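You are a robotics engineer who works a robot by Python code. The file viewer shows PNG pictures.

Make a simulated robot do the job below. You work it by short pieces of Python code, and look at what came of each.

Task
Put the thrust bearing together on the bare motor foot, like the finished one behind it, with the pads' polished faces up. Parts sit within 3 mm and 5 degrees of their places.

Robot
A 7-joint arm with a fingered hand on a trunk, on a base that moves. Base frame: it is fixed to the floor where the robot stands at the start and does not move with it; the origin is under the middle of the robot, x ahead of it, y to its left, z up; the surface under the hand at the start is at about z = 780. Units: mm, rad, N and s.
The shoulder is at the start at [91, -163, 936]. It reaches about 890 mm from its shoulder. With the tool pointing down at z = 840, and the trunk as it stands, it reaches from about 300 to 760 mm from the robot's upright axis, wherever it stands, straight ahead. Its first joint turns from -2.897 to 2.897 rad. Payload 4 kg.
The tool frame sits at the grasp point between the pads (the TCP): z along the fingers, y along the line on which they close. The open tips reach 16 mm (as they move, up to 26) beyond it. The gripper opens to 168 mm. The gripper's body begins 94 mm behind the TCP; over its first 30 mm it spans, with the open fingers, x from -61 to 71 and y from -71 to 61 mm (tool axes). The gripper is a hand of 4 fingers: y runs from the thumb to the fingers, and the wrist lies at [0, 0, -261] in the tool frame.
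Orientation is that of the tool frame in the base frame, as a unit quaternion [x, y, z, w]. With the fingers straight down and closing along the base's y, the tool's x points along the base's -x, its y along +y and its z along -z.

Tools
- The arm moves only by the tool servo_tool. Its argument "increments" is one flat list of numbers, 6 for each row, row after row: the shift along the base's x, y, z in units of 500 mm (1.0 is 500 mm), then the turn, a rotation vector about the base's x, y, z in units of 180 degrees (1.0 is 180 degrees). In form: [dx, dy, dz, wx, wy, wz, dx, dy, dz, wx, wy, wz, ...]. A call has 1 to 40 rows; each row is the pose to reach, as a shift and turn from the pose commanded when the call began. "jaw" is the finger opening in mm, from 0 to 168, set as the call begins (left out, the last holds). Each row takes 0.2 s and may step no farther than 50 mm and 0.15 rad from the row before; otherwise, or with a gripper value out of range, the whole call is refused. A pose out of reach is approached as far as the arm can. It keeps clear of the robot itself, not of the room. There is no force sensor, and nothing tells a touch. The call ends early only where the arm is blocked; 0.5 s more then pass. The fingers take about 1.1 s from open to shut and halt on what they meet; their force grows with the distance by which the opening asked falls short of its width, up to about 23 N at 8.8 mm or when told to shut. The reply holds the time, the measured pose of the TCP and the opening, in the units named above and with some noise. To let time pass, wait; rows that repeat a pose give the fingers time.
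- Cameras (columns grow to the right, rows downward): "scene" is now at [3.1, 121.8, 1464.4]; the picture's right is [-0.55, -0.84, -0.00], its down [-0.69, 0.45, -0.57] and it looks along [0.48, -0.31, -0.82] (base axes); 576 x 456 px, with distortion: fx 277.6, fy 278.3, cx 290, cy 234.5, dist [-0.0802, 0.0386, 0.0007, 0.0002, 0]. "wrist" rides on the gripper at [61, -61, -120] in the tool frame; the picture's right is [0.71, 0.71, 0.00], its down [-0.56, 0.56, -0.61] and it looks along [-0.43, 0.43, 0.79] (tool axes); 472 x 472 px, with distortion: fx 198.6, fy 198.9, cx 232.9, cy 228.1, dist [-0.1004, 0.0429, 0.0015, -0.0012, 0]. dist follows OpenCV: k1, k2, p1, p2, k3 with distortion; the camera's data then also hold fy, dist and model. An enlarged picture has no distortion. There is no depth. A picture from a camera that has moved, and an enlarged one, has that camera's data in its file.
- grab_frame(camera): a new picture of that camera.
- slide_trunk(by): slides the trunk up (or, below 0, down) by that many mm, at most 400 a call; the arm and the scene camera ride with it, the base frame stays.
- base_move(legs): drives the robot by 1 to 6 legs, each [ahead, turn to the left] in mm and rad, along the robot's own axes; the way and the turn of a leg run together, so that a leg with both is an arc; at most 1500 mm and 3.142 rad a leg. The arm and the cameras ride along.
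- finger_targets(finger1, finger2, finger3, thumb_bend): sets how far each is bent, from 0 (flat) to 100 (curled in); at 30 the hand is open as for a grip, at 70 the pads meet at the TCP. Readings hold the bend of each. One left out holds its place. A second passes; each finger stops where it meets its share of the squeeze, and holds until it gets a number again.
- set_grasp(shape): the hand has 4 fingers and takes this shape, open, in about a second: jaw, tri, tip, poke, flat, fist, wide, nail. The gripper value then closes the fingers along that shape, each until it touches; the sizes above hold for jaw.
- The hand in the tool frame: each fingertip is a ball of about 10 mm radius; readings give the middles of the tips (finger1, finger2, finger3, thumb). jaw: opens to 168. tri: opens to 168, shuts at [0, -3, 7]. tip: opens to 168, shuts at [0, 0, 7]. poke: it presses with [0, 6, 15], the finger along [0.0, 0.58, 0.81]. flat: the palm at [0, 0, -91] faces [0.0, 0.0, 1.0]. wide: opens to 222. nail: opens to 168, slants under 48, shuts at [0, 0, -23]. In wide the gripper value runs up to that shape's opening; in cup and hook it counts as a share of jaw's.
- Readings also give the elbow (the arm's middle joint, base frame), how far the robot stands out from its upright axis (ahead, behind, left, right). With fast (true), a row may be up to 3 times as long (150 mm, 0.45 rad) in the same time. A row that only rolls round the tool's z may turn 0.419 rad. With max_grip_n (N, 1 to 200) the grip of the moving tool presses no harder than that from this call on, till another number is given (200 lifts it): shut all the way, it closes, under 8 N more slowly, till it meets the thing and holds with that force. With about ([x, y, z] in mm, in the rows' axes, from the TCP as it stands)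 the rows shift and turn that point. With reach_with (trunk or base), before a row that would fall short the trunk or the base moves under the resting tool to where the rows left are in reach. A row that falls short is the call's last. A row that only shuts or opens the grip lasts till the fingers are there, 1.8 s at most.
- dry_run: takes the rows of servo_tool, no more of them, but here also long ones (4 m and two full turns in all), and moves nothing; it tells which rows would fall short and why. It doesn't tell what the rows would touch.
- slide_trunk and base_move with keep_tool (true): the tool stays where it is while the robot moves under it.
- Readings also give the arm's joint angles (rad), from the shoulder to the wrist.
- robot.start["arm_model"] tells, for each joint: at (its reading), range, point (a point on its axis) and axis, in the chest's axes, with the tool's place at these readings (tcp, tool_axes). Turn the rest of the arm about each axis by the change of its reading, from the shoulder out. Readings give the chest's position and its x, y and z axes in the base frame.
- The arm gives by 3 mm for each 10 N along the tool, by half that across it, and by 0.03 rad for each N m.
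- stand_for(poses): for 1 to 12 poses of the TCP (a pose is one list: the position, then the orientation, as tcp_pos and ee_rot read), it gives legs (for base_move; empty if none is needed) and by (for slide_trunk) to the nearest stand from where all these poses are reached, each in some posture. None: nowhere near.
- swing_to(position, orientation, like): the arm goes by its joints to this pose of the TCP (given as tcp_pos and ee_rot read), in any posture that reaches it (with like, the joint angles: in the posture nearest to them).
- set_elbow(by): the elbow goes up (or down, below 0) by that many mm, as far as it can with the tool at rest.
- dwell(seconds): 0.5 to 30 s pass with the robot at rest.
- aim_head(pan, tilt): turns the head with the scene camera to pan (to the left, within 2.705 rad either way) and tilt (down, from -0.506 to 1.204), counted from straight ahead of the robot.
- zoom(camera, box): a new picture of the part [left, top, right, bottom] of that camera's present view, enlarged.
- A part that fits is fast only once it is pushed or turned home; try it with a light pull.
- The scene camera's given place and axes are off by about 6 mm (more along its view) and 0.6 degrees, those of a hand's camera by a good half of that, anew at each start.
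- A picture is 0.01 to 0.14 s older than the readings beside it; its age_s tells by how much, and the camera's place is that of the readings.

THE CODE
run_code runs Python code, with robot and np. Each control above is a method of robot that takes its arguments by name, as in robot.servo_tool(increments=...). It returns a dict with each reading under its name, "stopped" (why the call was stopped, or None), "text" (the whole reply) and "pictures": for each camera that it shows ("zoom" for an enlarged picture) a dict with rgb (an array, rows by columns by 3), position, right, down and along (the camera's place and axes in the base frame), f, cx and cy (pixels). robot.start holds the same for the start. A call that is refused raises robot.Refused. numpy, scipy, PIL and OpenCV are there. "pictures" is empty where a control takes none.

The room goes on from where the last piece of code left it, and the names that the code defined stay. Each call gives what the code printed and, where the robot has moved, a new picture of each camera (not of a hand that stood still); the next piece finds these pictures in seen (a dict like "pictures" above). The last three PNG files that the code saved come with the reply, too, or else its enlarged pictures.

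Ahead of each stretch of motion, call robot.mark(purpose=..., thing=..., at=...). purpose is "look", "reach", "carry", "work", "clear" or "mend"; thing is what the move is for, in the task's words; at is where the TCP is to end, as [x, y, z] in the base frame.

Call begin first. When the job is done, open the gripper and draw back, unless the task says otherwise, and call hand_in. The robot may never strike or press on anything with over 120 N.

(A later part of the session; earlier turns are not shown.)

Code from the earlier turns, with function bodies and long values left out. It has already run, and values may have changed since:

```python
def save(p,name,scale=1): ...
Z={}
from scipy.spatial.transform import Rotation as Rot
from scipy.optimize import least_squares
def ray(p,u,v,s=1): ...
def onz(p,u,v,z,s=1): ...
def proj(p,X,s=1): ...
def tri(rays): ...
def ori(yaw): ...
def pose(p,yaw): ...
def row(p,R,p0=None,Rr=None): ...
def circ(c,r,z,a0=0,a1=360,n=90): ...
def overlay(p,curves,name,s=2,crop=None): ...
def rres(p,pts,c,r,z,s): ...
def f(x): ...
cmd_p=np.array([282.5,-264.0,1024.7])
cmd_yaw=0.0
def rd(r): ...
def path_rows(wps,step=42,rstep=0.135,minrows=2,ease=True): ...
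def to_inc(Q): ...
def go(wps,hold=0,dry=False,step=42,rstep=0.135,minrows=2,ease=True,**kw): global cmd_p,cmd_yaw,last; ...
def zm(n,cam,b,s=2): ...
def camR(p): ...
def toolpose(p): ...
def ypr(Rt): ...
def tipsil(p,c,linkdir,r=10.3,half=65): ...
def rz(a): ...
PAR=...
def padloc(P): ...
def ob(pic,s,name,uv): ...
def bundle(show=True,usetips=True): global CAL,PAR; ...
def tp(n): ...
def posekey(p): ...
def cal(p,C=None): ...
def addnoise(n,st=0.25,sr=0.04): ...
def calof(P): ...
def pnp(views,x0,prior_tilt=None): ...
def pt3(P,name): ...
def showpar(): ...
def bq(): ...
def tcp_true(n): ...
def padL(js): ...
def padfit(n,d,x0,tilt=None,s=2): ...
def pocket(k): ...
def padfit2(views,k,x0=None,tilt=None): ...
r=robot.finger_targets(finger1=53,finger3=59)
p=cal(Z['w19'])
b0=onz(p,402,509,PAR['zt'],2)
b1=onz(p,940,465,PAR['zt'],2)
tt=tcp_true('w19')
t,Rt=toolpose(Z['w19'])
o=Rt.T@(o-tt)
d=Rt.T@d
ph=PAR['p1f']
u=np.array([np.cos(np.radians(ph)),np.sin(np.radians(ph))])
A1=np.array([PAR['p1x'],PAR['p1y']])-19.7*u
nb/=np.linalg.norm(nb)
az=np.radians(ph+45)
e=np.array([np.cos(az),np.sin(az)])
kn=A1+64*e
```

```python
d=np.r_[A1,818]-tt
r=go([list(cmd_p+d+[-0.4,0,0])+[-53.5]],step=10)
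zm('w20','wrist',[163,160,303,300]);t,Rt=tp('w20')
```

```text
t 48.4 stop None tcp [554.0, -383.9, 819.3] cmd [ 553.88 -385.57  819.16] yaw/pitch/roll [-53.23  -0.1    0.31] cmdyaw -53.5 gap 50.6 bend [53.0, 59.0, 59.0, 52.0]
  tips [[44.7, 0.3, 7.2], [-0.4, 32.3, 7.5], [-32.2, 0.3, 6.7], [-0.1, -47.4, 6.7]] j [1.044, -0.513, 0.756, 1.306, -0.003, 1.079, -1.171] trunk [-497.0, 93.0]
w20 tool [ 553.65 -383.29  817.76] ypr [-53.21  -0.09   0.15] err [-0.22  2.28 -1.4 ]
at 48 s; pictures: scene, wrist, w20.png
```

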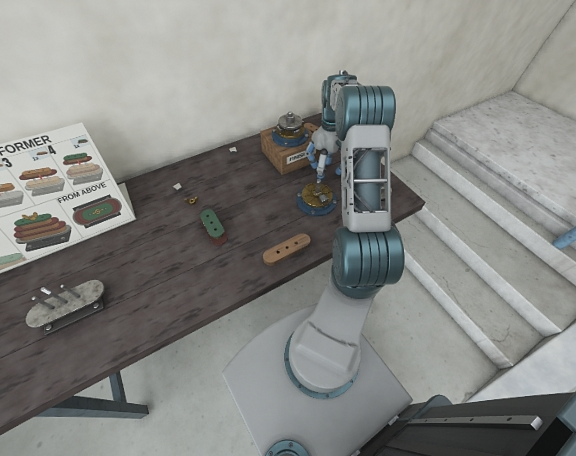

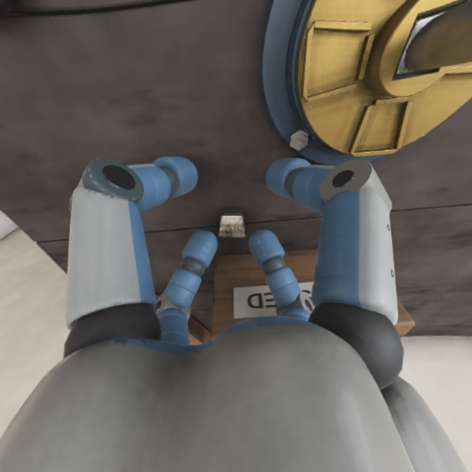

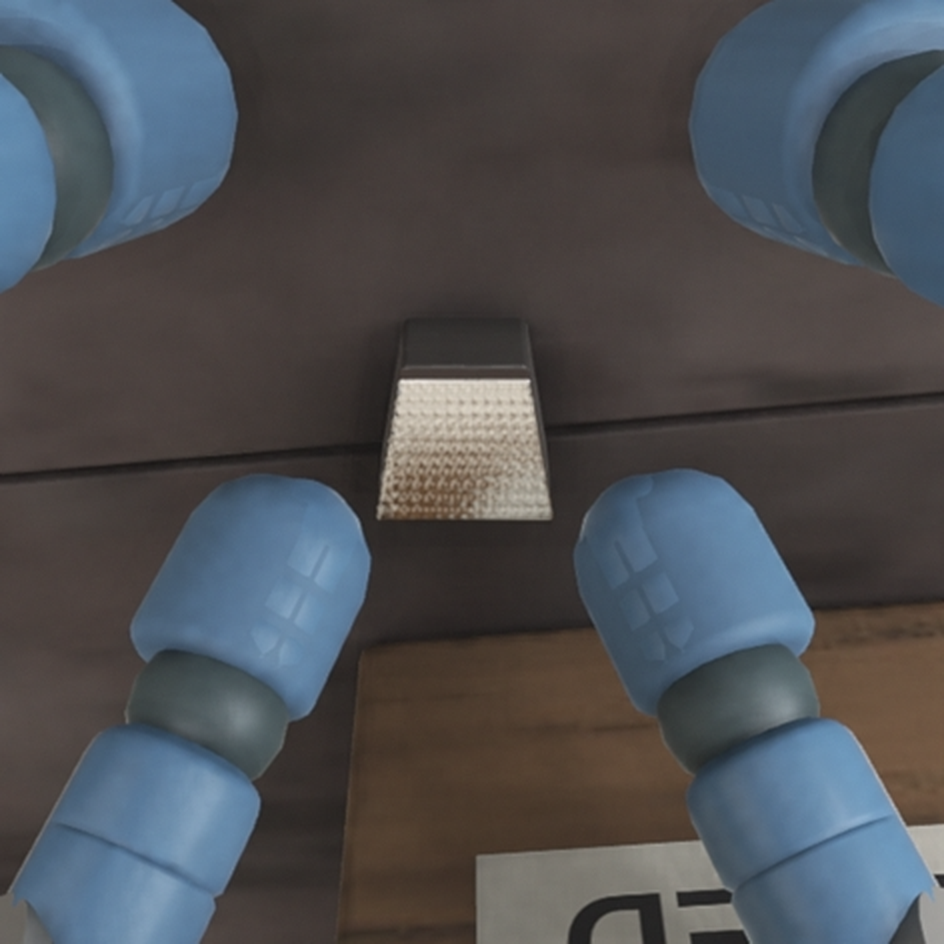

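```python
for j,uv in {0:(553,519),1:(377,519),2:(400,380),3:(530,379),6:(404,319),7:(528,319)}.items(): ob('w20',2,('pad' if j<4 else 'padb',1,j%4),uv)
addnoise('w20',0.6,0.06);bq()
tt=tcp_true('w20');A1=np.array([PAR['p1x'],PAR['p1y']])-19.7*u;d=np.r_[A1,799.9]-tt;print(d)
r=go([list(cmd_p+d*[1,1,0.35])+[-53.6],list(cmd_p+d)+[-53.6]],step=6)
zm('w21','wrist',[173,180,293,300]);t,Rt=tp('w21')
```

```text
zt 780.76±1.53; pa 8.44±0.06; pb 12.32±0.07; pL 23.84±0.11; pH 15.11±0.18; ca 9.40±0.04; cH 21.29±0.29; fH 21.46±0.34; fP 90.81±0.38; fa 8.75±0.09; bR 59.08±0.13; bH 12.02±0.38; rH 30.58±0.80; tr 43.63±0.25; tz 3.81±1.50; tR 12.62±0.27; cx 683.25±0.38; cy -84.57±0.20; cpsi 23.42±0.13; fx 467.88±0.37; fy -287.64±0.25; fpsi -2.12±0.10; rx 385.62±0.51; ry -495.02±0.61; p1x 573.52±0.47; p1y -387.60±0.35; p1f -8.40±0.23; p2x 839.66±0.79; p2y -163.37±0.47; p2f -104.19±1.16; p3x 764.17±0.62; p3y 81.35±0.38; p3f 11.27±0.68; p4x 327.81±0.43; p4y 105.25±0.38; p4f 103.75±0.25; w0 -0.48±0.32; w1 -2.61±0.96; w2 1.02±1.24; w3 -0.13±0.06; w4 -0.04±0.07; w5 0.14±0.06; s0 2.81±1.41; s1 1.29±1.76; s2 -8.31±1.50; s3 0.02±0.10; s4 0.02±0.09; s5 -0.47±0.05; kx 468.14±0.37; ky -287.73±0.27; kpsi -1.92±0.12; ro 45.24±0.13; po 13.22±0.07; hr 12.08±0.33
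('pad1', ('padb', 1, 3), array([-0.63,  0.08]))
('w6foot', ('sq', 0), array([-0.19,  0.48]))
('s6', ('bolt', 2), array([-0.55,  0.3 ]))
('s15', ('bolt', 2), array([ 0.59, -0.07]))
('s15', ('post',), array([-0.5 ,  0.07]))
('s1hand', 2, array([-0.47,  0.15]))

[  0.6   -1.4  -17.84]
t 49.9 stop None tcp [555.6, -386.5, 800.8] cmd [ 554.47 -386.97  801.32] yaw/pitch/roll [-53.64  -0.05   0.15] cmdyaw -53.6 gap 50.6 bend [53.0, 59.0, 59.0, 52.0]
  tips [[44.7, 0.3, 7.2], [-0.4, 32.3, 7.5], [-32.2, 0.3, 6.7], [-0.1, -47.4, 6.7]] j [1.042, -0.508, 0.789, 1.311, -0.003, 1.038, -1.164] trunk [-497.0, 93.0]
w21 tool [ 555.41 -384.89  800.52] ypr [-53.76  -0.1    0.01] err [ 0.93  2.08 -0.8 ]
at 50 s; pictures: scene, wrist, w21.png
```

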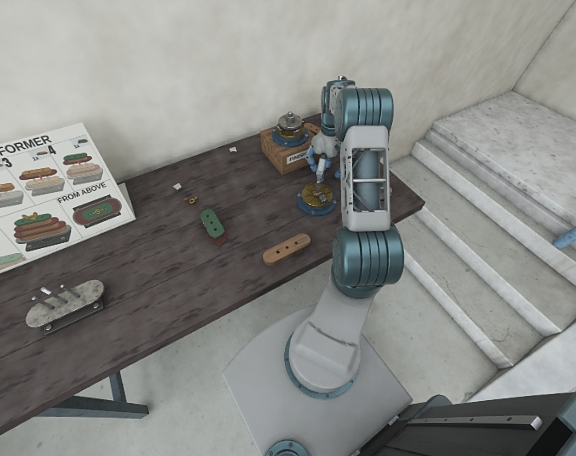

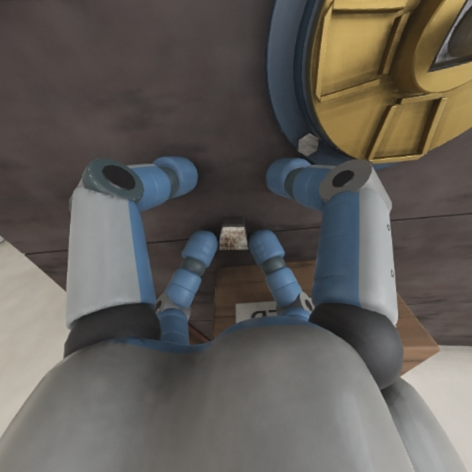

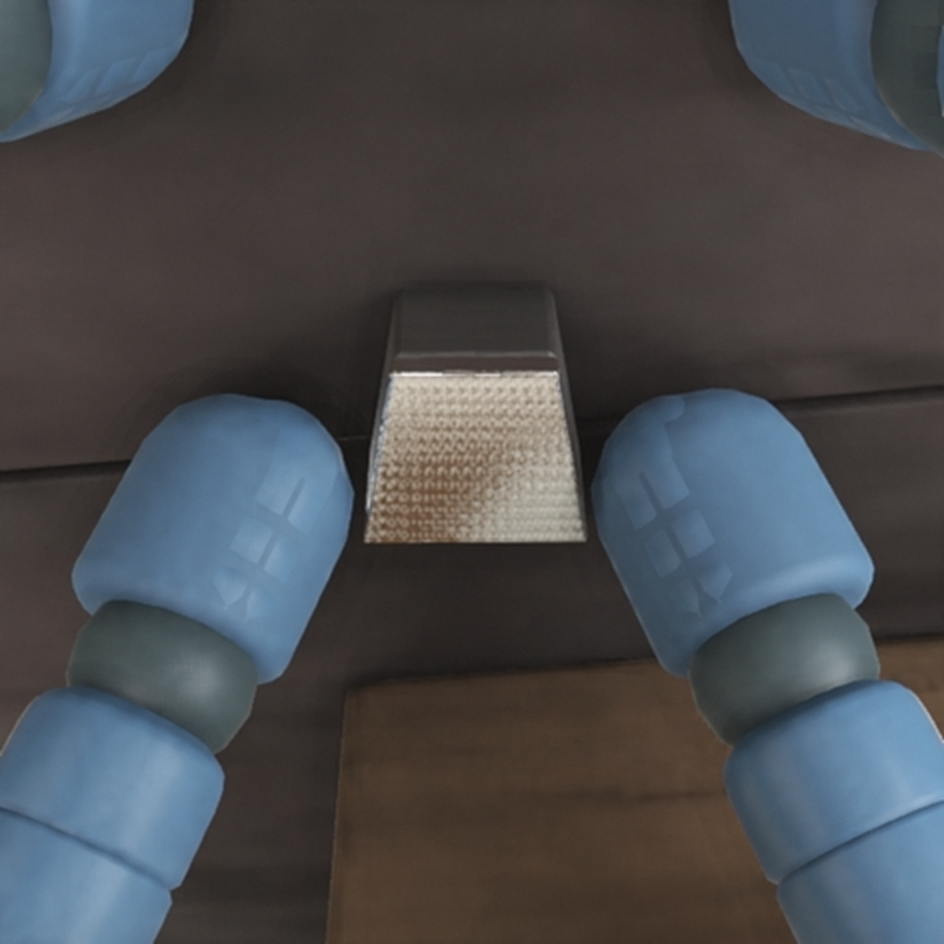

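```python
x=padfit('w21',{0:(587,542),1:(364,543),2:(390,373),3:(558,372),6:(397,285),7:(551,285)},[573,-387,781,-8,0,0],0.3)
r=go([list(cmd_p+[-1.2,0.1,-0.7])+[cmd_yaw]],minrows=1,max_grip_n=10)
r=robot.finger_targets(finger2=66,finger3=66);last=r;rd(r)
zm('w22','wrist',[173,180,293,300]);t,Rt=tp('w22')
```

```text
pad [ 573.86 -387.96  781.48   -8.49    0.07    0.02] maxres 0.77 sd [0.52 0.12 0.64 0.34 0.27 0.27] 
 rel world [ 18.46  -3.07 -19.04] rel tool [-13.36  13.07  19.06]
t 50.4 stop None tcp [552.7, -385.8, 799.9] cmd [ 553.27 -386.87  800.62] yaw/pitch/roll [-53.64  -0.2    0.1 ] cmdyaw -53.6 gap 50.6 bend [53.0, 59.0, 59.0, 52.0]
  tips [[44.7, 0.3, 7.2], [-0.4, 32.3, 7.5], [-32.2, 0.3, 6.7], [-0.1, -47.4, 6.7]] j [1.045, -0.511, 0.785, 1.319, -0.003, 1.033, -1.164] trunk [-497.0, 93.0]
t 51.7 stop None tcp [552.8, -385.7, 800.1] cmd [ 553.27 -386.87  800.62] yaw/pitch/roll [-53.64  -0.2    0.1 ] cmdyaw -53.6 gap 50.6 bend [53.0, 62.0, 61.0, 52.0]
  tips [[44.7, 0.3, 7.2], [0.2, 26.0, 7.7], [-25.5, -0.1, 9.4], [-0.1, -47.4, 6.7]] j [1.045, -0.51, 0.785, 1.318, -0.003, 1.033, -1.164] trunk [-497.0, 93.0]
w22 tool [ 552.53 -385.49  799.18] ypr [-53.74  -0.03   0.14] err [-0.74  1.38 -1.45]
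at 52 s; pictures: scene, wrist, w22.png
```

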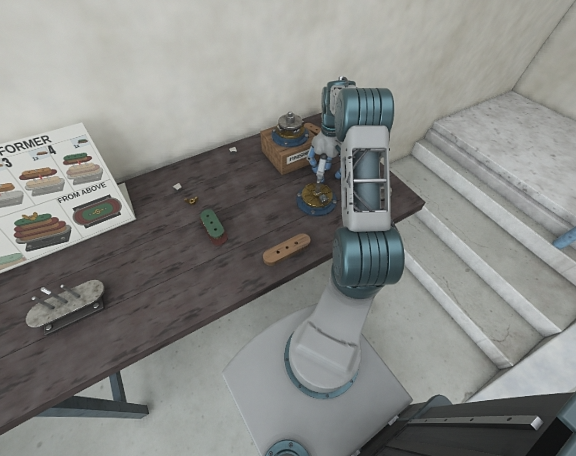

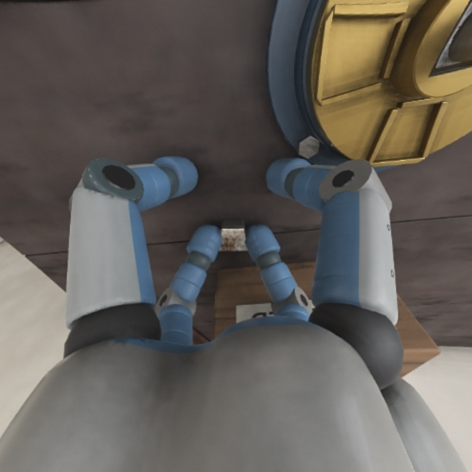

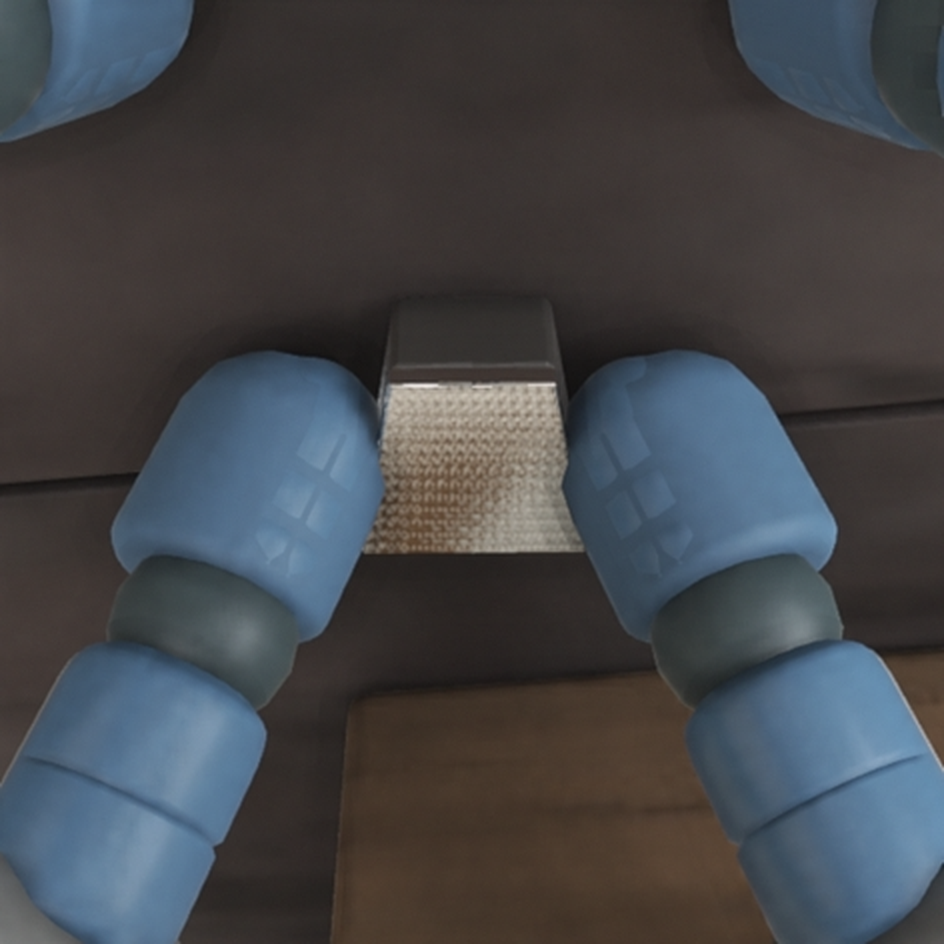

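```python
robot.mark(purpose='carry',thing='pad (beside the box)',at=[482,-288,830])
r=go([list(cmd_p+[-0.3,0,6])+[cmd_yaw],list(cmd_p+[-1.5,0,24])+[cmd_yaw]],step=6)
zm('w23','wrist',[173,180,293,300]);t,Rt=tp('w23')
```

```text
t 53.5 stop None tcp [551.6, -386.2, 824.8] cmd [ 551.77 -386.87  824.62] yaw/pitch/roll [-53.64  -0.05   0.15] cmdyaw -53.6 gap 50.6 bend [53.0, 61.0, 62.0, 52.0]
  tips [[44.7, 0.3, 7.2], [0.4, 25.7, 9.7], [-25.5, -0.2, 10.4], [-0.1, -47.4, 6.7]] j [1.072, -0.543, 0.749, 1.29, -0.003, 1.1, -1.159] trunk [-497.0, 93.0]
w23 tool [ 552.13 -385.41  824.22] ypr [-53.73  -0.05   0.06] err [ 0.35  1.46 -0.41]
at 53 s; pictures: scene, wrist, w23.png
```

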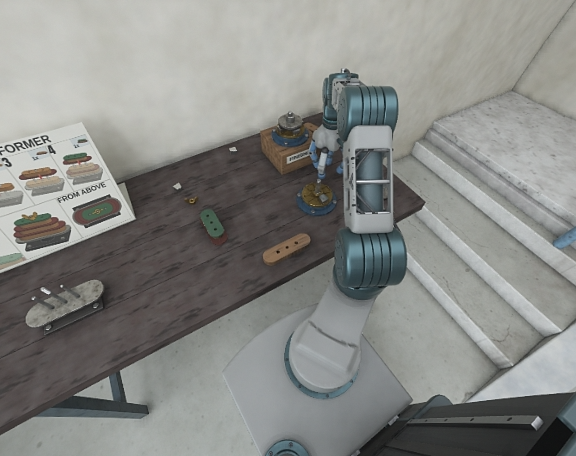

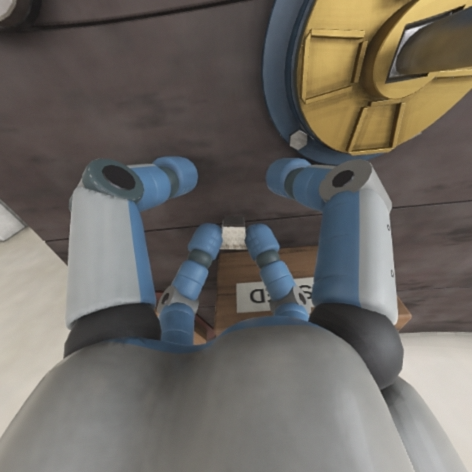

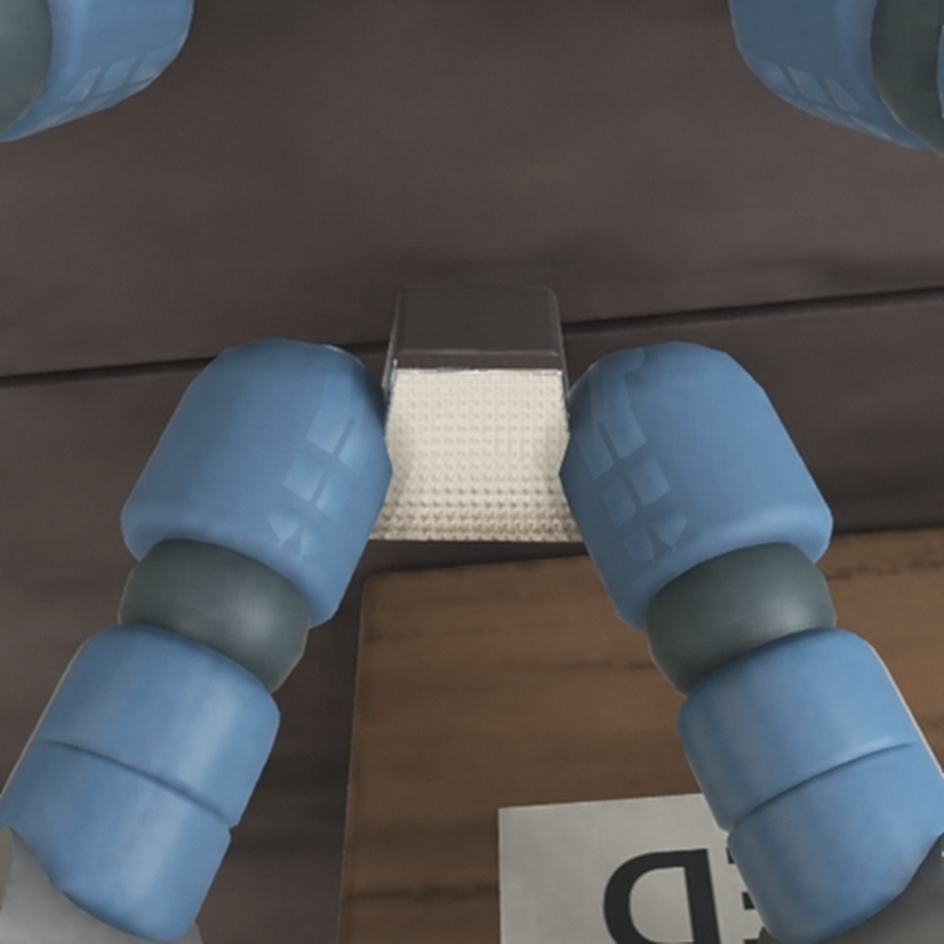

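```python
zm('w23z','wrist',[208,208,258,258]);zm('s23','scene',[302,140,342,180])
x=padfit('w22',{2:(388,383),3:(556,382),6:(394,296),7:(549,294),1:(361,552),0:(586,552)},[573,-387,781,-8,0,0])
x=padfit('w23',{2:(394,369),3:(563,370),6:(400,288),7:(555,287),1:(367,539),0:(591,541)},[573,-387,805,-8,0,0])
```

```text
pad [ 571.5  -388.83  781.11   -8.45    0.19    0.09] maxres 0.54 sd [0.58 0.16 0.65 0.41 0.62 0.59] 
 rel world [ 18.97  -3.35 -18.07] rel tool [-13.9   13.27  18.11]
pad [ 571.67 -388.18  803.97   -8.62   -0.76    0.24] maxres 1.2 sd [0.58 0.16 0.66 0.42 0.64 0.6 ] 
 rel world [ 19.54  -2.77 -20.25] rel tool [-13.77  14.09  20.27]
at 53 s; pictures: w23z.png, s23.png
```

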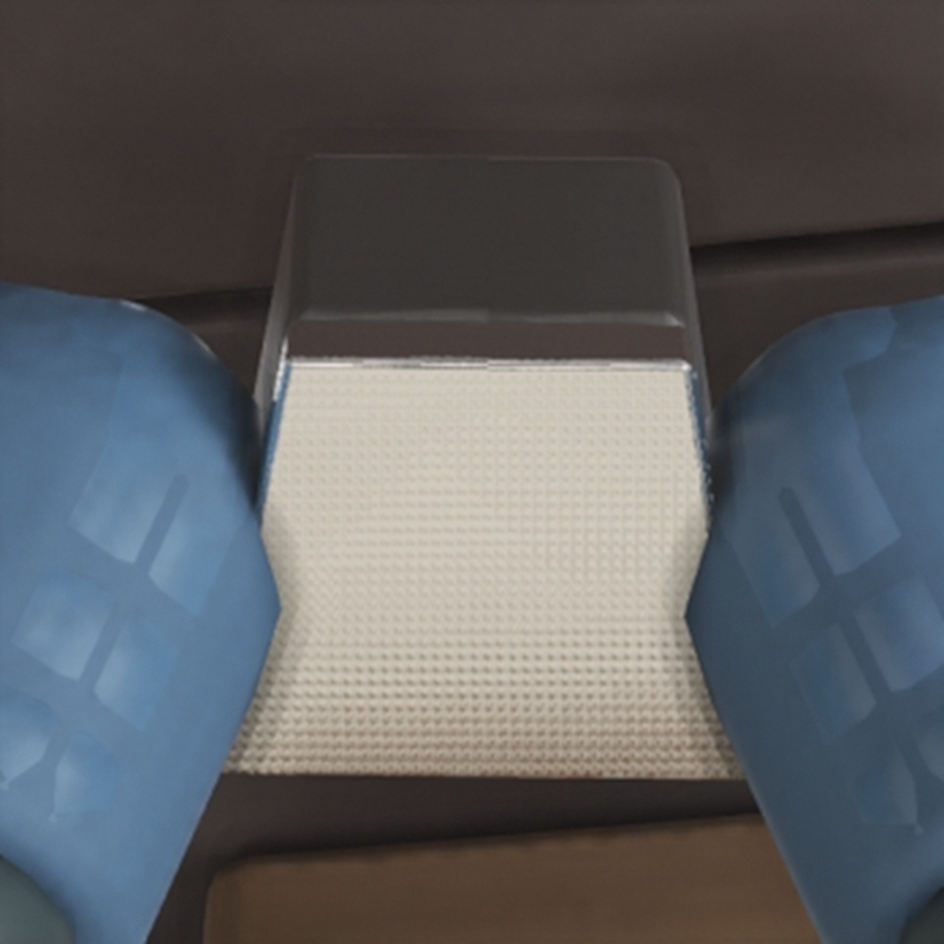

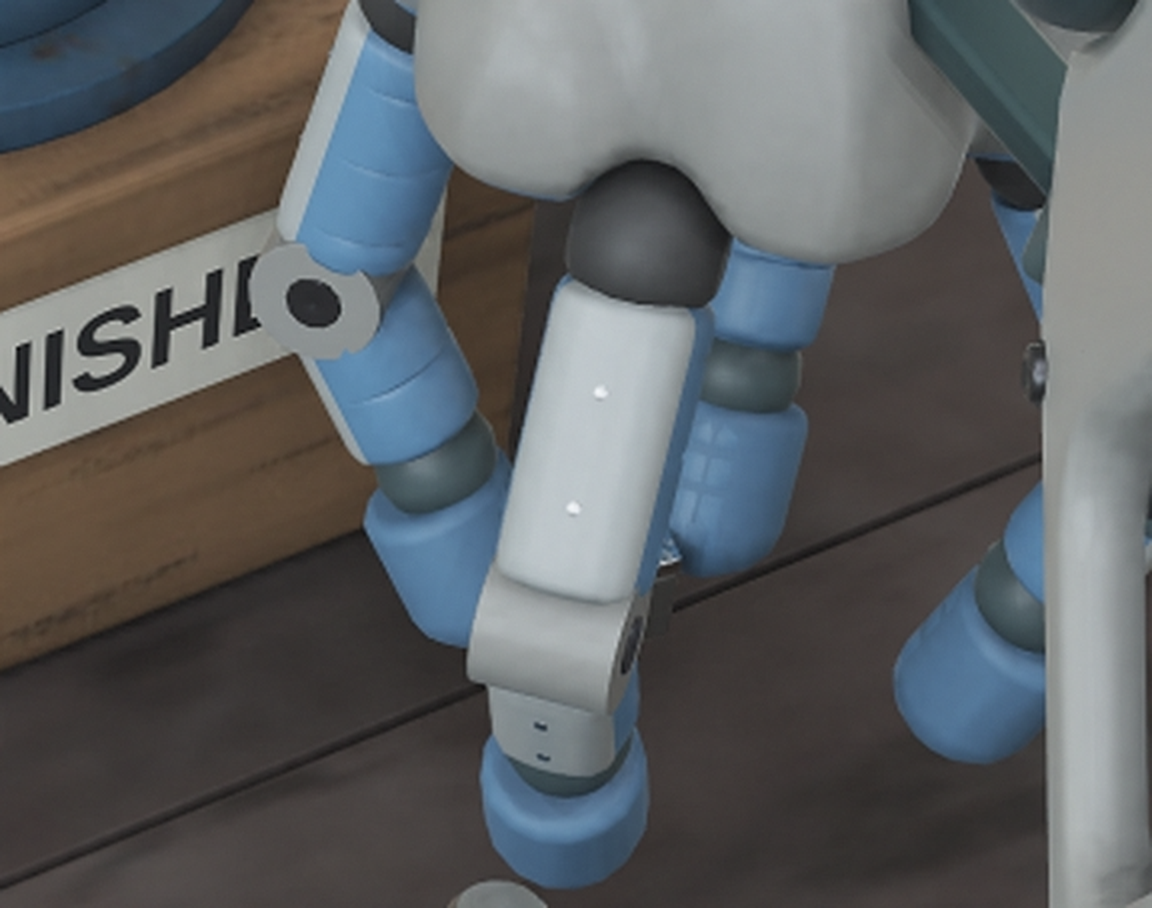

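```python
print(pocket(0))
r=go([[545,-378,875,-53],[515,-335,903,-50],[483,-291,900,-47.1],[481.3,-288.9,880,-47.1]],step=28)
zm('w24','wrist',[163,120,303,260]);t,Rt=tp('w24')
```

```text
[ 500.97 -288.83  810.92]
t 55.6 stop None tcp [481.1, -288.2, 880.3] cmd [ 481.3 -288.9  880. ] yaw/pitch/roll [-47.39   0.16  -0.2 ] cmdyaw -47.1 gap 50.6 bend [53.0, 61.0, 62.0, 52.0]
  tips [[44.7, 0.3, 7.2], [0.4, 25.7, 9.7], [-25.0, 0.1, 10.2], [-0.1, -47.4, 6.7]] j [1.143, -0.775, 0.305, 1.794, 0.005, 1.044, -1.119] trunk [-497.0, 93.0]
w24 tool [ 481.14 -287.35  878.84] ypr [-47.4    0.13  -0.31] err [-0.16  1.55 -1.16]
at 56 s; pictures: scene, wrist, w24.png
```

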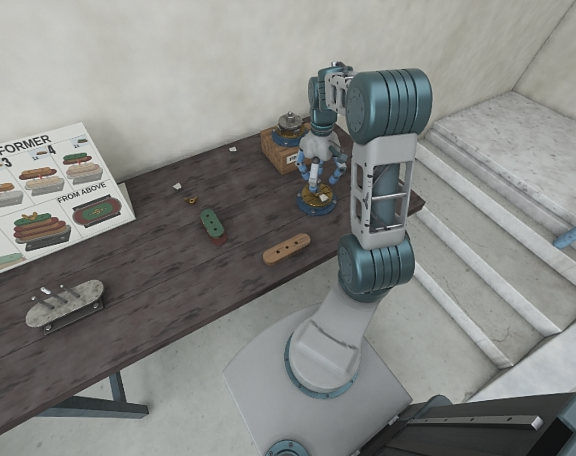

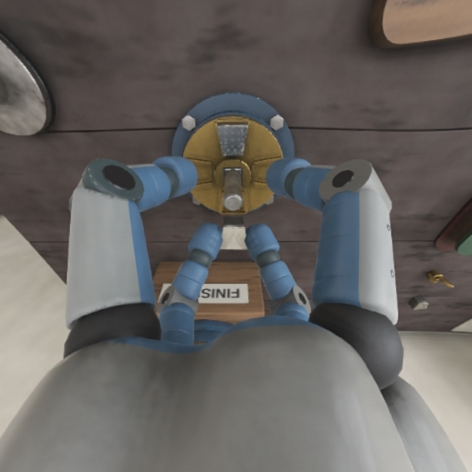

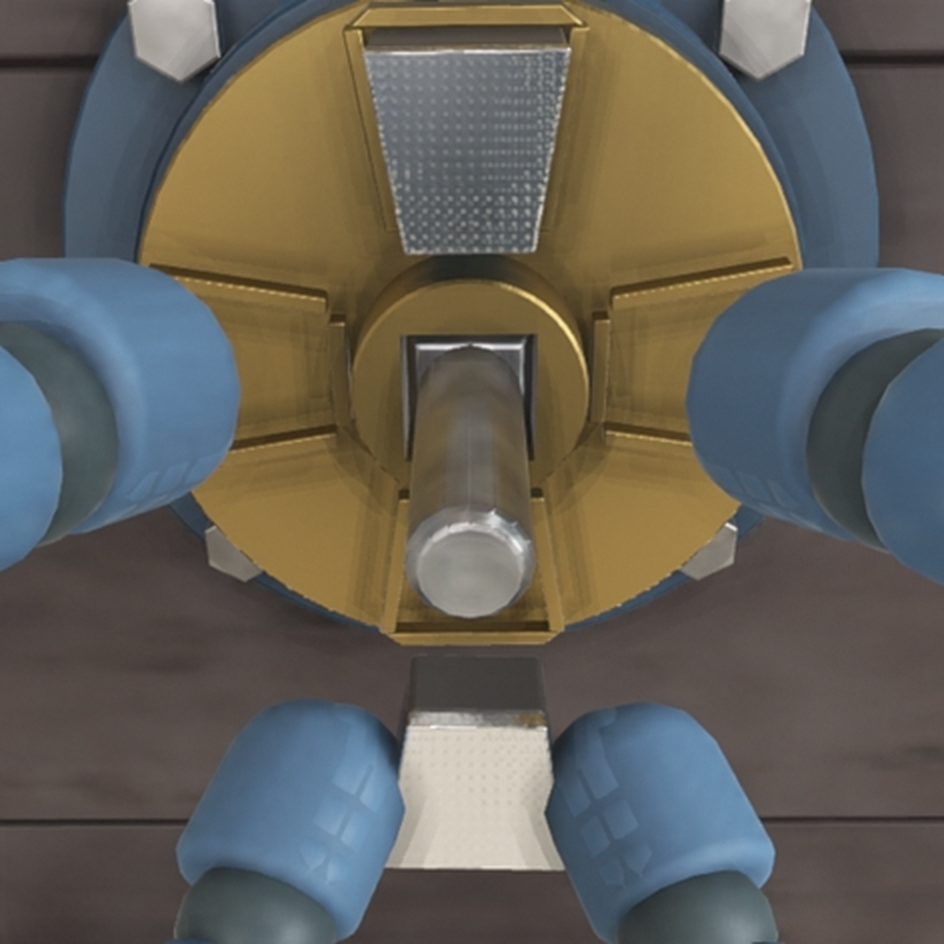

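```python
zm('w24z','wrist',[208,208,258,258]);zm('s24','scene',[300,160,345,200])
for nm,uv in [(('kp',2,1),(360,29)),(('kp',2,-1),(571,27)),(('kp',0,-1),(395,632)),(('kp',0,1),(549,631)),(('khole',2),(401,335)),(('khole',3),(537,335)),(('post',),(470,573))]: ob('w24',2,nm,uv)
addnoise('w24',0.6,0.06);bq()
```

```text
zt 780.76±1.53; pa 8.44±0.06; pb 12.32±0.07; pL 23.84±0.11; pH 15.11±0.18; ca 9.40±0.04; cH 21.29±0.28; fH 21.47±0.33; fP 90.83±0.37; fa 8.75±0.09; bR 59.08±0.13; bH 12.02±0.38; rH 30.60±0.79; tr 43.63±0.25; tz 3.81±1.50; tR 12.62±0.27; cx 683.25±0.37; cy -84.56±0.20; cpsi 23.43±0.13; fx 467.90±0.36; fy -287.64±0.25; fpsi -2.12±0.10; rx 385.64±0.51; ry -495.01±0.60; p1x 573.53±0.47; p1y -387.61±0.35; p1f -8.40±0.23; p2x 839.66±0.79; p2y -163.36±0.46; p2f -104.19±1.16; p3x 764.16±0.62; p3y 81.36±0.38; p3f 11.27±0.68; p4x 327.81±0.43; p4y 105.24±0.38; p4f 103.75±0.25; w0 -0.52±0.31; w1 -2.63±0.96; w2 1.03±1.23; w3 -0.13±0.06; w4 -0.03±0.07; w5 0.14±0.06; s0 2.80±1.40; s1 1.27±1.76; s2 -8.30±1.49; s3 0.02±0.10; s4 0.02±0.09; s5 -0.47±0.05; kx 468.17±0.36; ky -287.76±0.26; kpsi -1.94±0.11; ro 45.25±0.12; po 13.21±0.06; hr 12.07±0.33
('pad1', ('padb', 1, 3), array([-0.62,  0.08]))
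('w6foot', ('sq', 0), array([-0.19,  0.48]))
('s6', ('bolt', 2), array([-0.56,  0.3 ]))
('s15', ('bolt', 2), array([ 0.58, -0.06]))
('s15', ('post',), array([-0.51,  0.06]))
('s1hand', 2, array([-0.47,  0.15]))
at 56 s; pictures: w24z.png, s24.png
```

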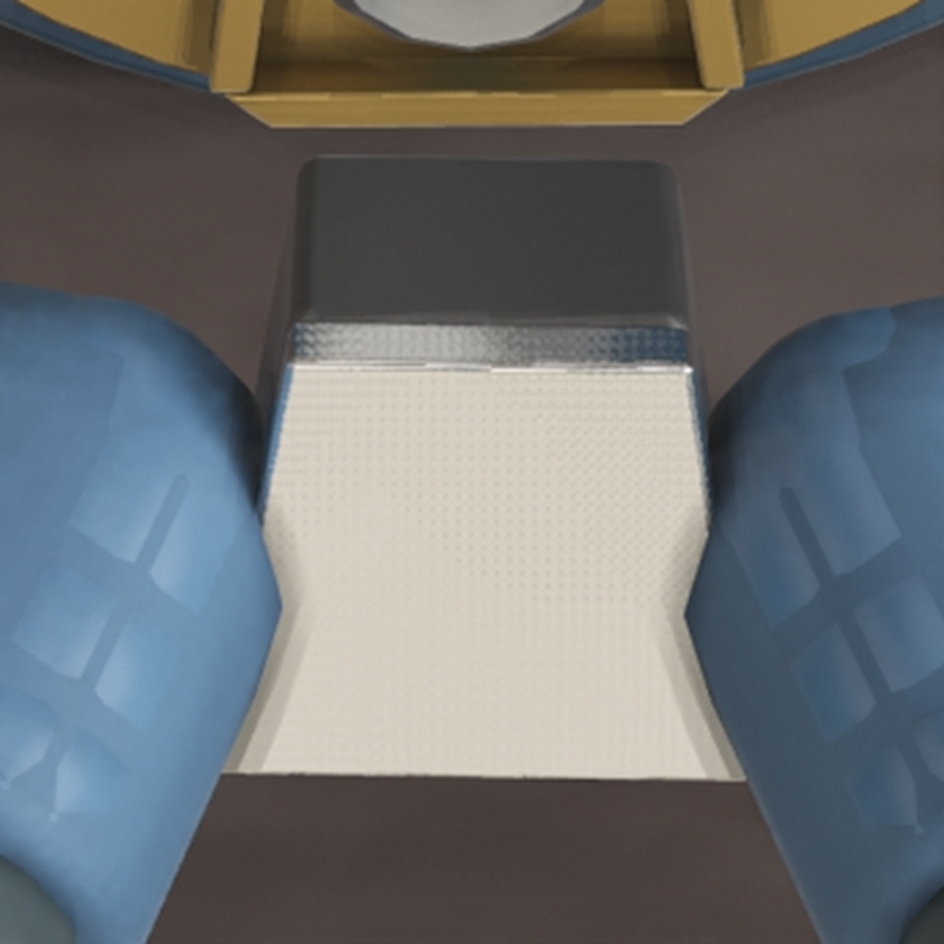

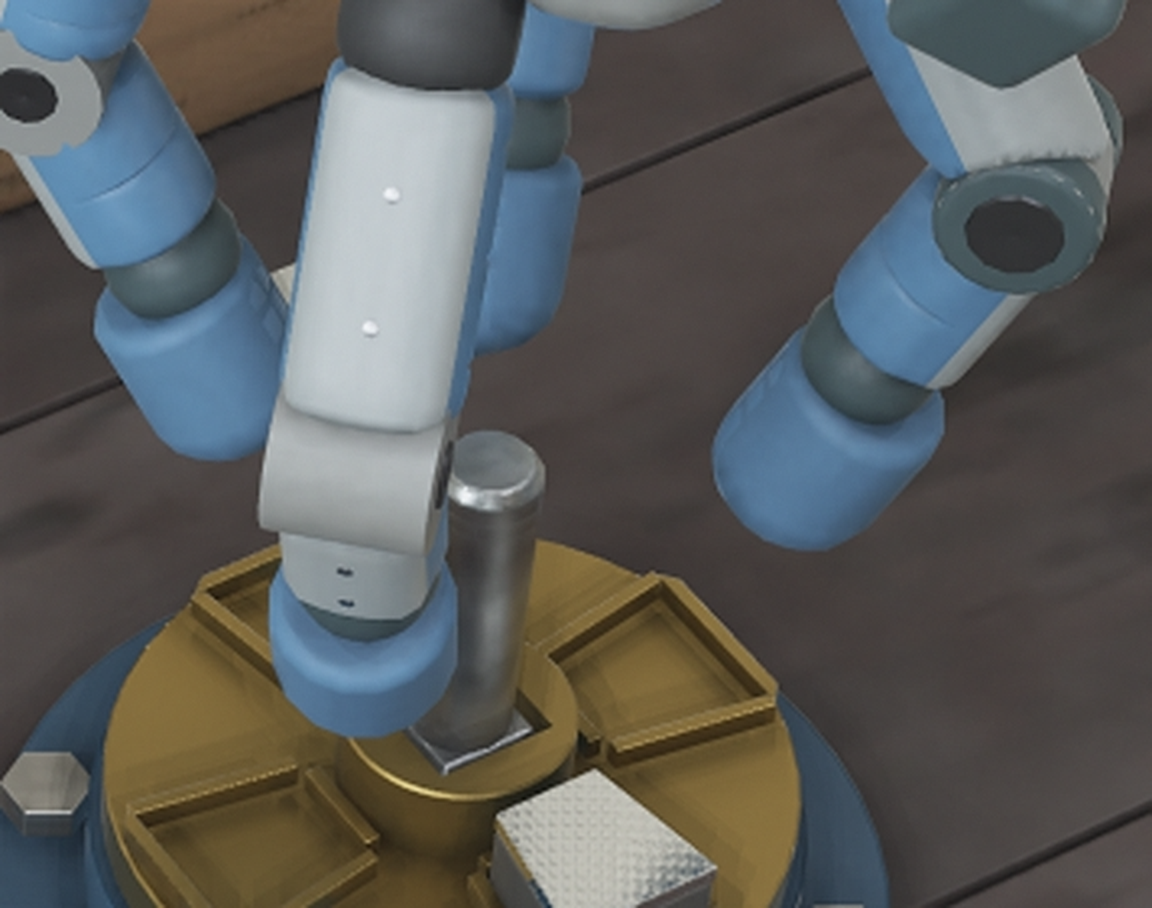

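```python
def padfit3(points,lines,x0,tilt=None):
    L=np.array(padL(range(8)))
    def f(x):
        Rm=Rot.from_euler('ZYX',x[3:],degrees=True).as_matrix();X=L@Rm.T+x[:3];res=[]
        for n,j,uv in points:
            p=CP[n];dist=(X[j]-p['position'])@p['along'];res+=list((proj(p,X[j],2)[0]-uv)/2/p['f']*dist/(0.05+0.0005*dist))
        for n,(i,j),uv in lines:
            p=CP[n];dist=(X[j]-p['position'])@p['along'];a,b=proj(p,X[[i,j]],2);e=(b-a)/np.linalg.norm(b-a);w=np.array(uv)-a
            res.append((e[0]*w[1]-e[1]*w[0])/2/p['f']*dist/(0.05+0.0005*dist))
        if tilt: res+=[x[4]/tilt,x[5]/tilt]
        return res
    CP={n:cal(Z[n]) for n in set([a[0] for a in points+lines])}
    s=least_squares(f,x0);print('pad',s.x,'res',np.round(s.fun,1),'sd',np.sqrt(np.diag(np.linalg.pinv(s.jac.T@s.jac))));return s.x
pts=[('w24z',2,(291,366)),('w24z',3,(690,370))]
lns=[('w24z',(0,1),(230,773)),('w24z',(0,1),(740,780)),('w24z',(6,7),(330,153)),('w24z',(6,7),(650,156)),('w24z',(1,2),(268,500)),('w24z',(0,3),(706,500)),('w24z',(2,6),(297,250)),('w24z',(3,7),(684,250))]
x=padfit3(pts,lns,[501,-288,858,-2,0,0])
x=padfit3(pts,lns+[('s24',(0,1),(283,267.5))],x)
tt=tcp_true('w24');t,Rt=toolpose(Z['w24']);rel1=Rt.T@(x[:3]-tt);print(tt,rel1,x[:3]-pocket(0),x[3]-PAR['kpsi'])
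overlay(cal(Z['s24']),[(np.array(padL([0,1,2,3,0]))@Rot.from_euler('ZYX',x[3:],degrees=True).as_matrix().T+x[:3])],'o1.png')
```

```text
pad [ 500.6  -288.22  857.45   -3.19    1.06    0.21] res [-0.9 -0.2  0.8  0.1 -0.6 -0.9 -0.9 -1.2  1.5 -1.7  0.2 -0.1] sd [0.44 0.3  0.51 0.77 0.46 0.86]
pad [ 500.59 -288.22  857.47   -3.2     1.03    0.22] res [-0.9 -0.2  0.8  0.1 -0.5 -0.8 -0.9 -1.3  1.5 -1.7  0.2 -0.2 -0.7] sd [0.44 0.3  0.5  0.77 0.46 0.85]
[ 480.73 -287.49  878.49] [-14.03  14.24  20.91] [-0.4   0.65 46.55] -1.2599485678945153
at 56 s; pictures: o1.png
```

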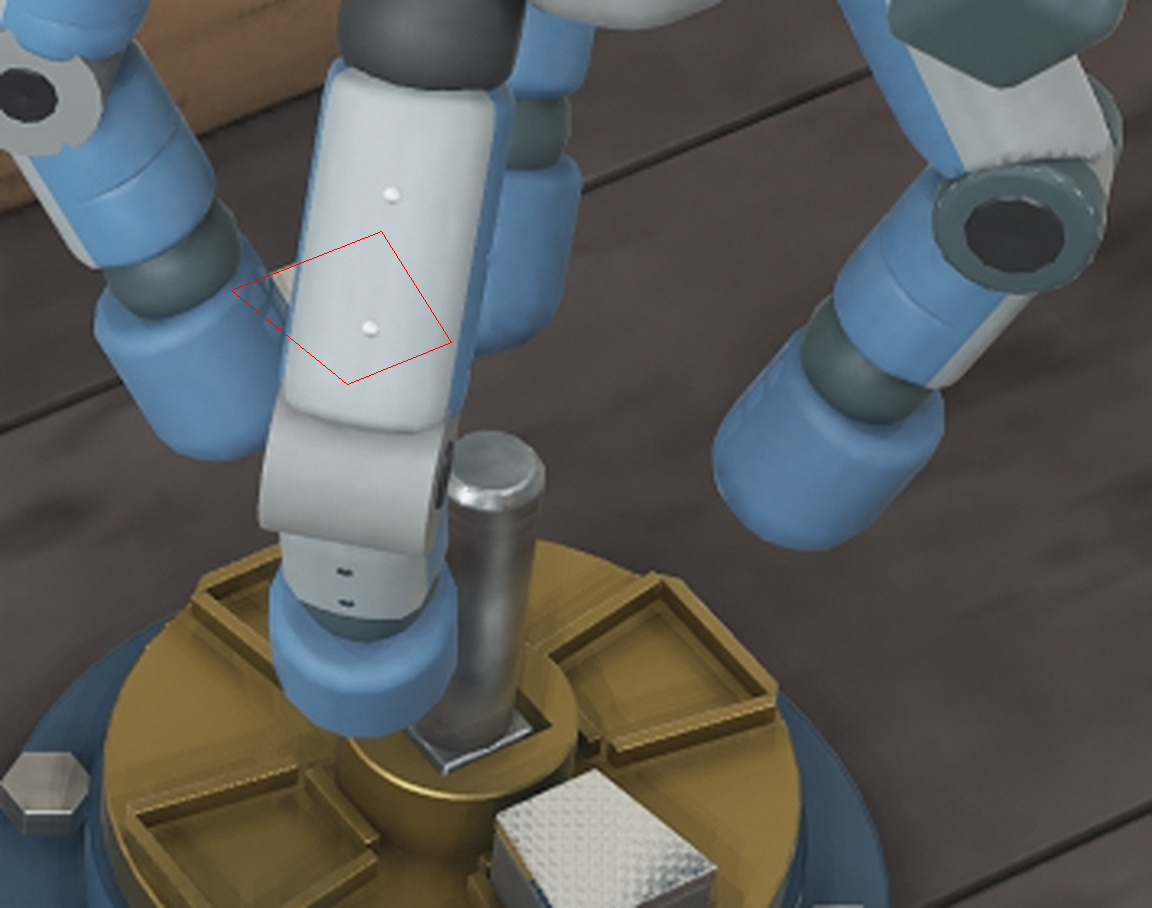

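```python
r=go([list(cmd_p+[0.4,-1.0,-40.3])+[cmd_yaw+1.2]],step=14)
zm('w25','wrist',[173,145,293,265]);t,Rt=tp('w25');zm('s25','scene',[297,172,342,212])
```

```text
t 56.9 stop None tcp [482.1, -289.5, 839.6] cmd [ 481.7 -289.9  839.7] yaw/pitch/roll [-45.9   -0.09  -0.21] cmdyaw -45.9 gap 50.6 bend [53.0, 61.0, 62.0, 52.0]
  tips [[44.7, 0.3, 7.2], [0.4, 25.7, 9.7], [-25.0, 0.1, 10.2], [-0.1, -47.4, 6.7]] j [1.147, -0.778, 0.379, 1.845, 0.005, 0.92, -1.14] trunk [-497.0, 93.0]
w25 tool [ 480.54 -288.23  838.11] ypr [-45.95  -0.    -0.28] err [-1.16  1.67 -1.59]
at 57 s; pictures: scene, wrist, w25.png, s25.png
```

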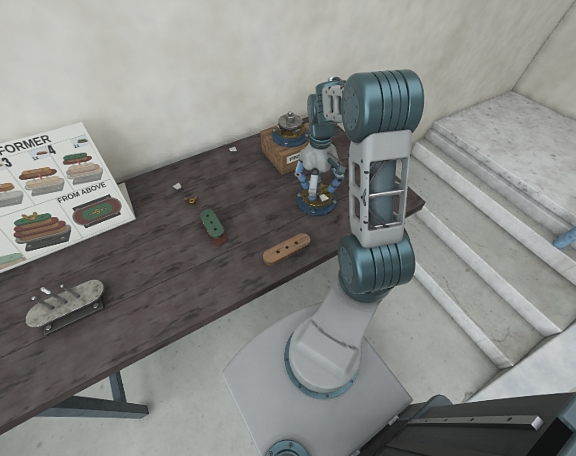

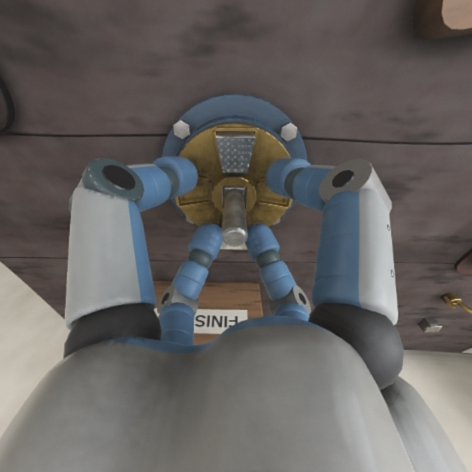

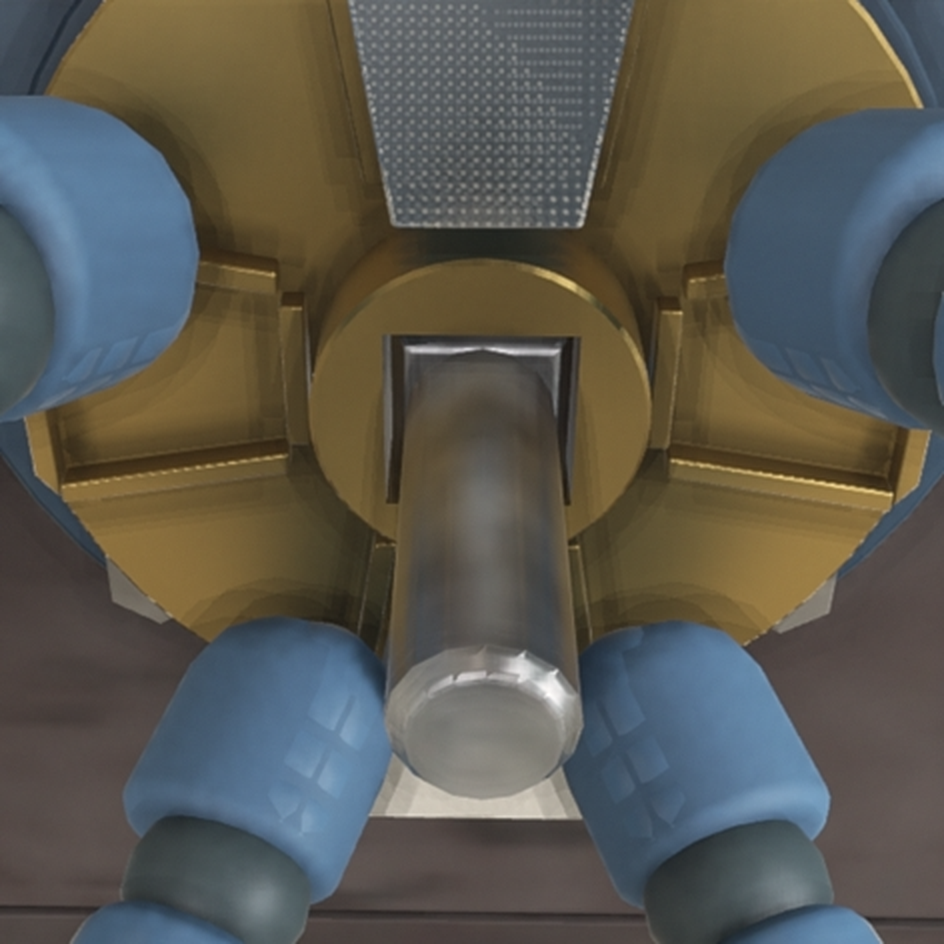

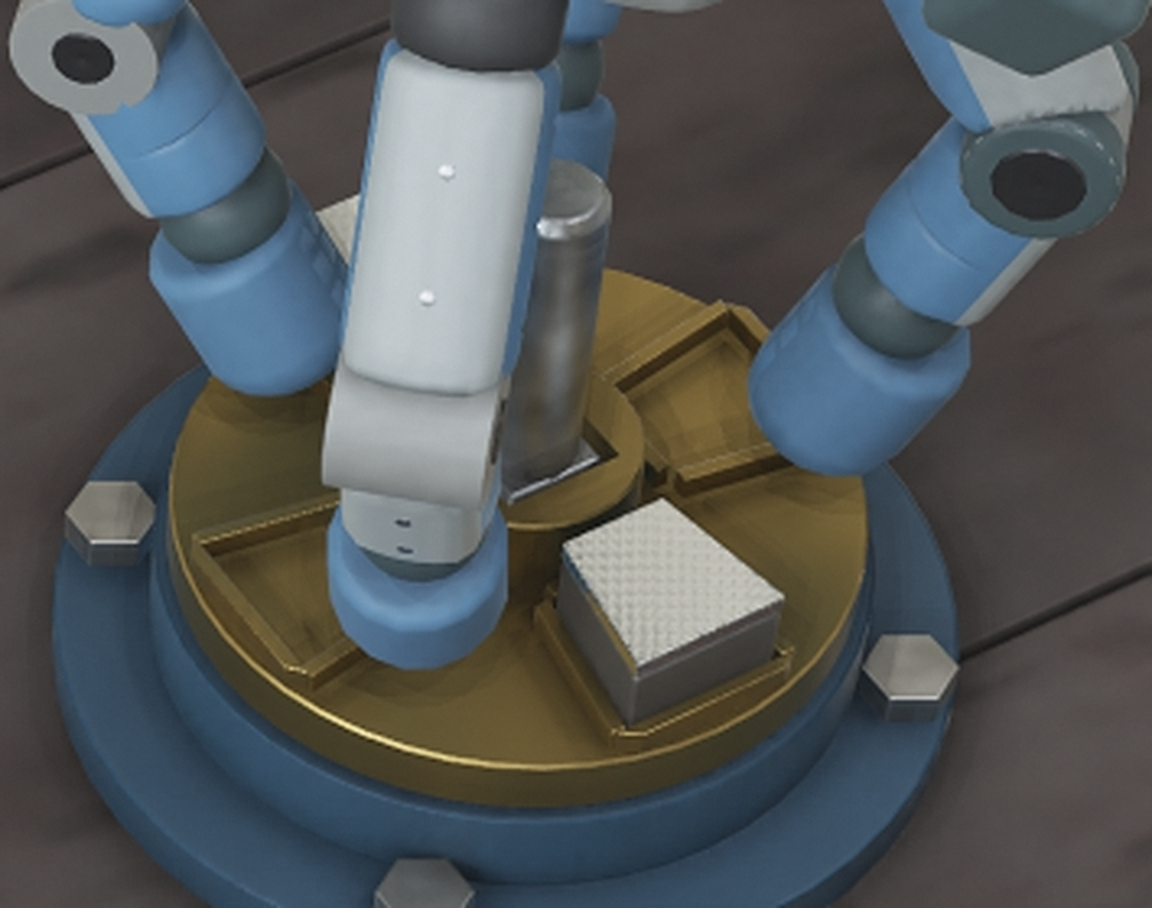

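```python
for nm,uv in [(('khole',2),(384,335)),(('khole',3),(580,337)),(('khole',1),(387,503)),(('khole',0),(569,505)),(('kp',3,1),(62,485)),(('kp',1,-1),(893,493)),(('post',),(484,741))]: ob('w25',2,nm,uv)
addnoise('w25',0.6,0.06);bq()
Rc24=camR(cal(Z['w24']));pc24=cal(Z['w24'])['position'];Rp=Rot.from_euler('ZYX',x[3:],degrees=True).as_matrix()
Pc=Rc24.T@(x[:3]-pc24);Rpc=Rc24.T@Rp
def padnow(n):
    p=cal(Z[n]);X=p['position']+camR(p)@Pc;Rm=camR(p)@Rpc;return X,Rm
X,Rm=padnow('w25');print(X-pocket(0),Rot.from_matrix(Rm).as_euler('ZYX',degrees=True),PAR['kpsi'],tcp_true('w25'))
print(proj(cal(Z['w25']),np.array(padL([0,1]))@Rm.T+X,2))
```

```text
zt 780.77±1.53; pa 8.44±0.06; pb 12.32±0.07; pL 23.84±0.11; pH 15.11±0.18; ca 9.39±0.04; cH 21.28±0.28; fH 21.46±0.32; fP 90.80±0.37; fa 8.75±0.09; bR 59.08±0.13; bH 12.00±0.38; rH 30.60±0.79; tr 43.63±0.25; tz 3.82±1.50; tR 12.62±0.27; cx 683.24±0.37; cy -84.56±0.20; cpsi 23.42±0.13; fx 467.88±0.36; fy -287.62±0.25; fpsi -2.12±0.10; rx 385.61±0.51; ry -494.98±0.59; p1x 573.51±0.47; p1y -387.59±0.35; p1f -8.40±0.23; p2x 839.64±0.79; p2y -163.37±0.46; p2f -104.20±1.16; p3x 764.14±0.61; p3y 81.35±0.37; p3f 11.27±0.68; p4x 327.81±0.43; p4y 105.26±0.38; p4f 103.74±0.25; w0 -0.52±0.31; w1 -2.61±0.96; w2 1.01±1.23; w3 -0.13±0.06; w4 -0.03±0.06; w5 0.14±0.06; s0 2.75±1.40; s1 1.33±1.75; s2 -8.29±1.49; s3 0.02±0.10; s4 0.03±0.09; s5 -0.46±0.05; kx 468.13±0.36; ky -287.74±0.25; kpsi -1.90±0.10; ro 45.26±0.12; po 13.21±0.06; hr 12.10±0.32
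('pad1', ('padb', 1, 3), array([-0.63,  0.07]))
('w6foot', ('sq', 0), array([-0.19,  0.48]))
('s6', ('bolt', 2), array([-0.55,  0.31]))
('s15', ('bolt', 2), array([ 0.58, -0.06]))
('s15', ('post',), array([-0.51,  0.07]))
('s1hand', 2, array([-0.47,  0.15]))

[0.16 0.25 6.6 ] [-1.78  0.89  0.16] -1.9007371866583793 [ 481.1  -288.3   838.47]
[[584.9  818.38]
 [365.87 815.74]]
at 57 s; pictures: none, as the robot has not moved
```

```python
r=go([list(cmd_p+[-0.1,-0.3,-6.6])+[cmd_yaw]],step=3,ease=False)
zm('w26','wrist',[173,145,293,265]);t,Rt=tp('w26');zm('s26','scene',[297,172,342,212])
```

```text
t 58.0 stop None tcp [482.6, -289.4, 834.5] cmd [ 481.6 -290.2  833.1] yaw/pitch/roll [-45.9   -0.09  -0.21] cmdyaw -45.9 gap 50.6 bend [53.0, 61.0, 62.0, 52.0]
  tips [[44.7, 0.3, 7.2], [0.4, 25.7, 9.7], [-25.0, 0.1, 10.2], [-0.1, -47.4, 6.7]] j [1.147, -0.778, 0.393, 1.85, 0.005, 0.901, -1.14] trunk [-497.0, 93.0]
w26 tool [ 481.54 -287.76  831.88] ypr [-45.98  -0.06  -0.27] err [-0.06  2.44 -1.22]
at 58 s; pictures: scene, wrist, w26.png, s26.png
```

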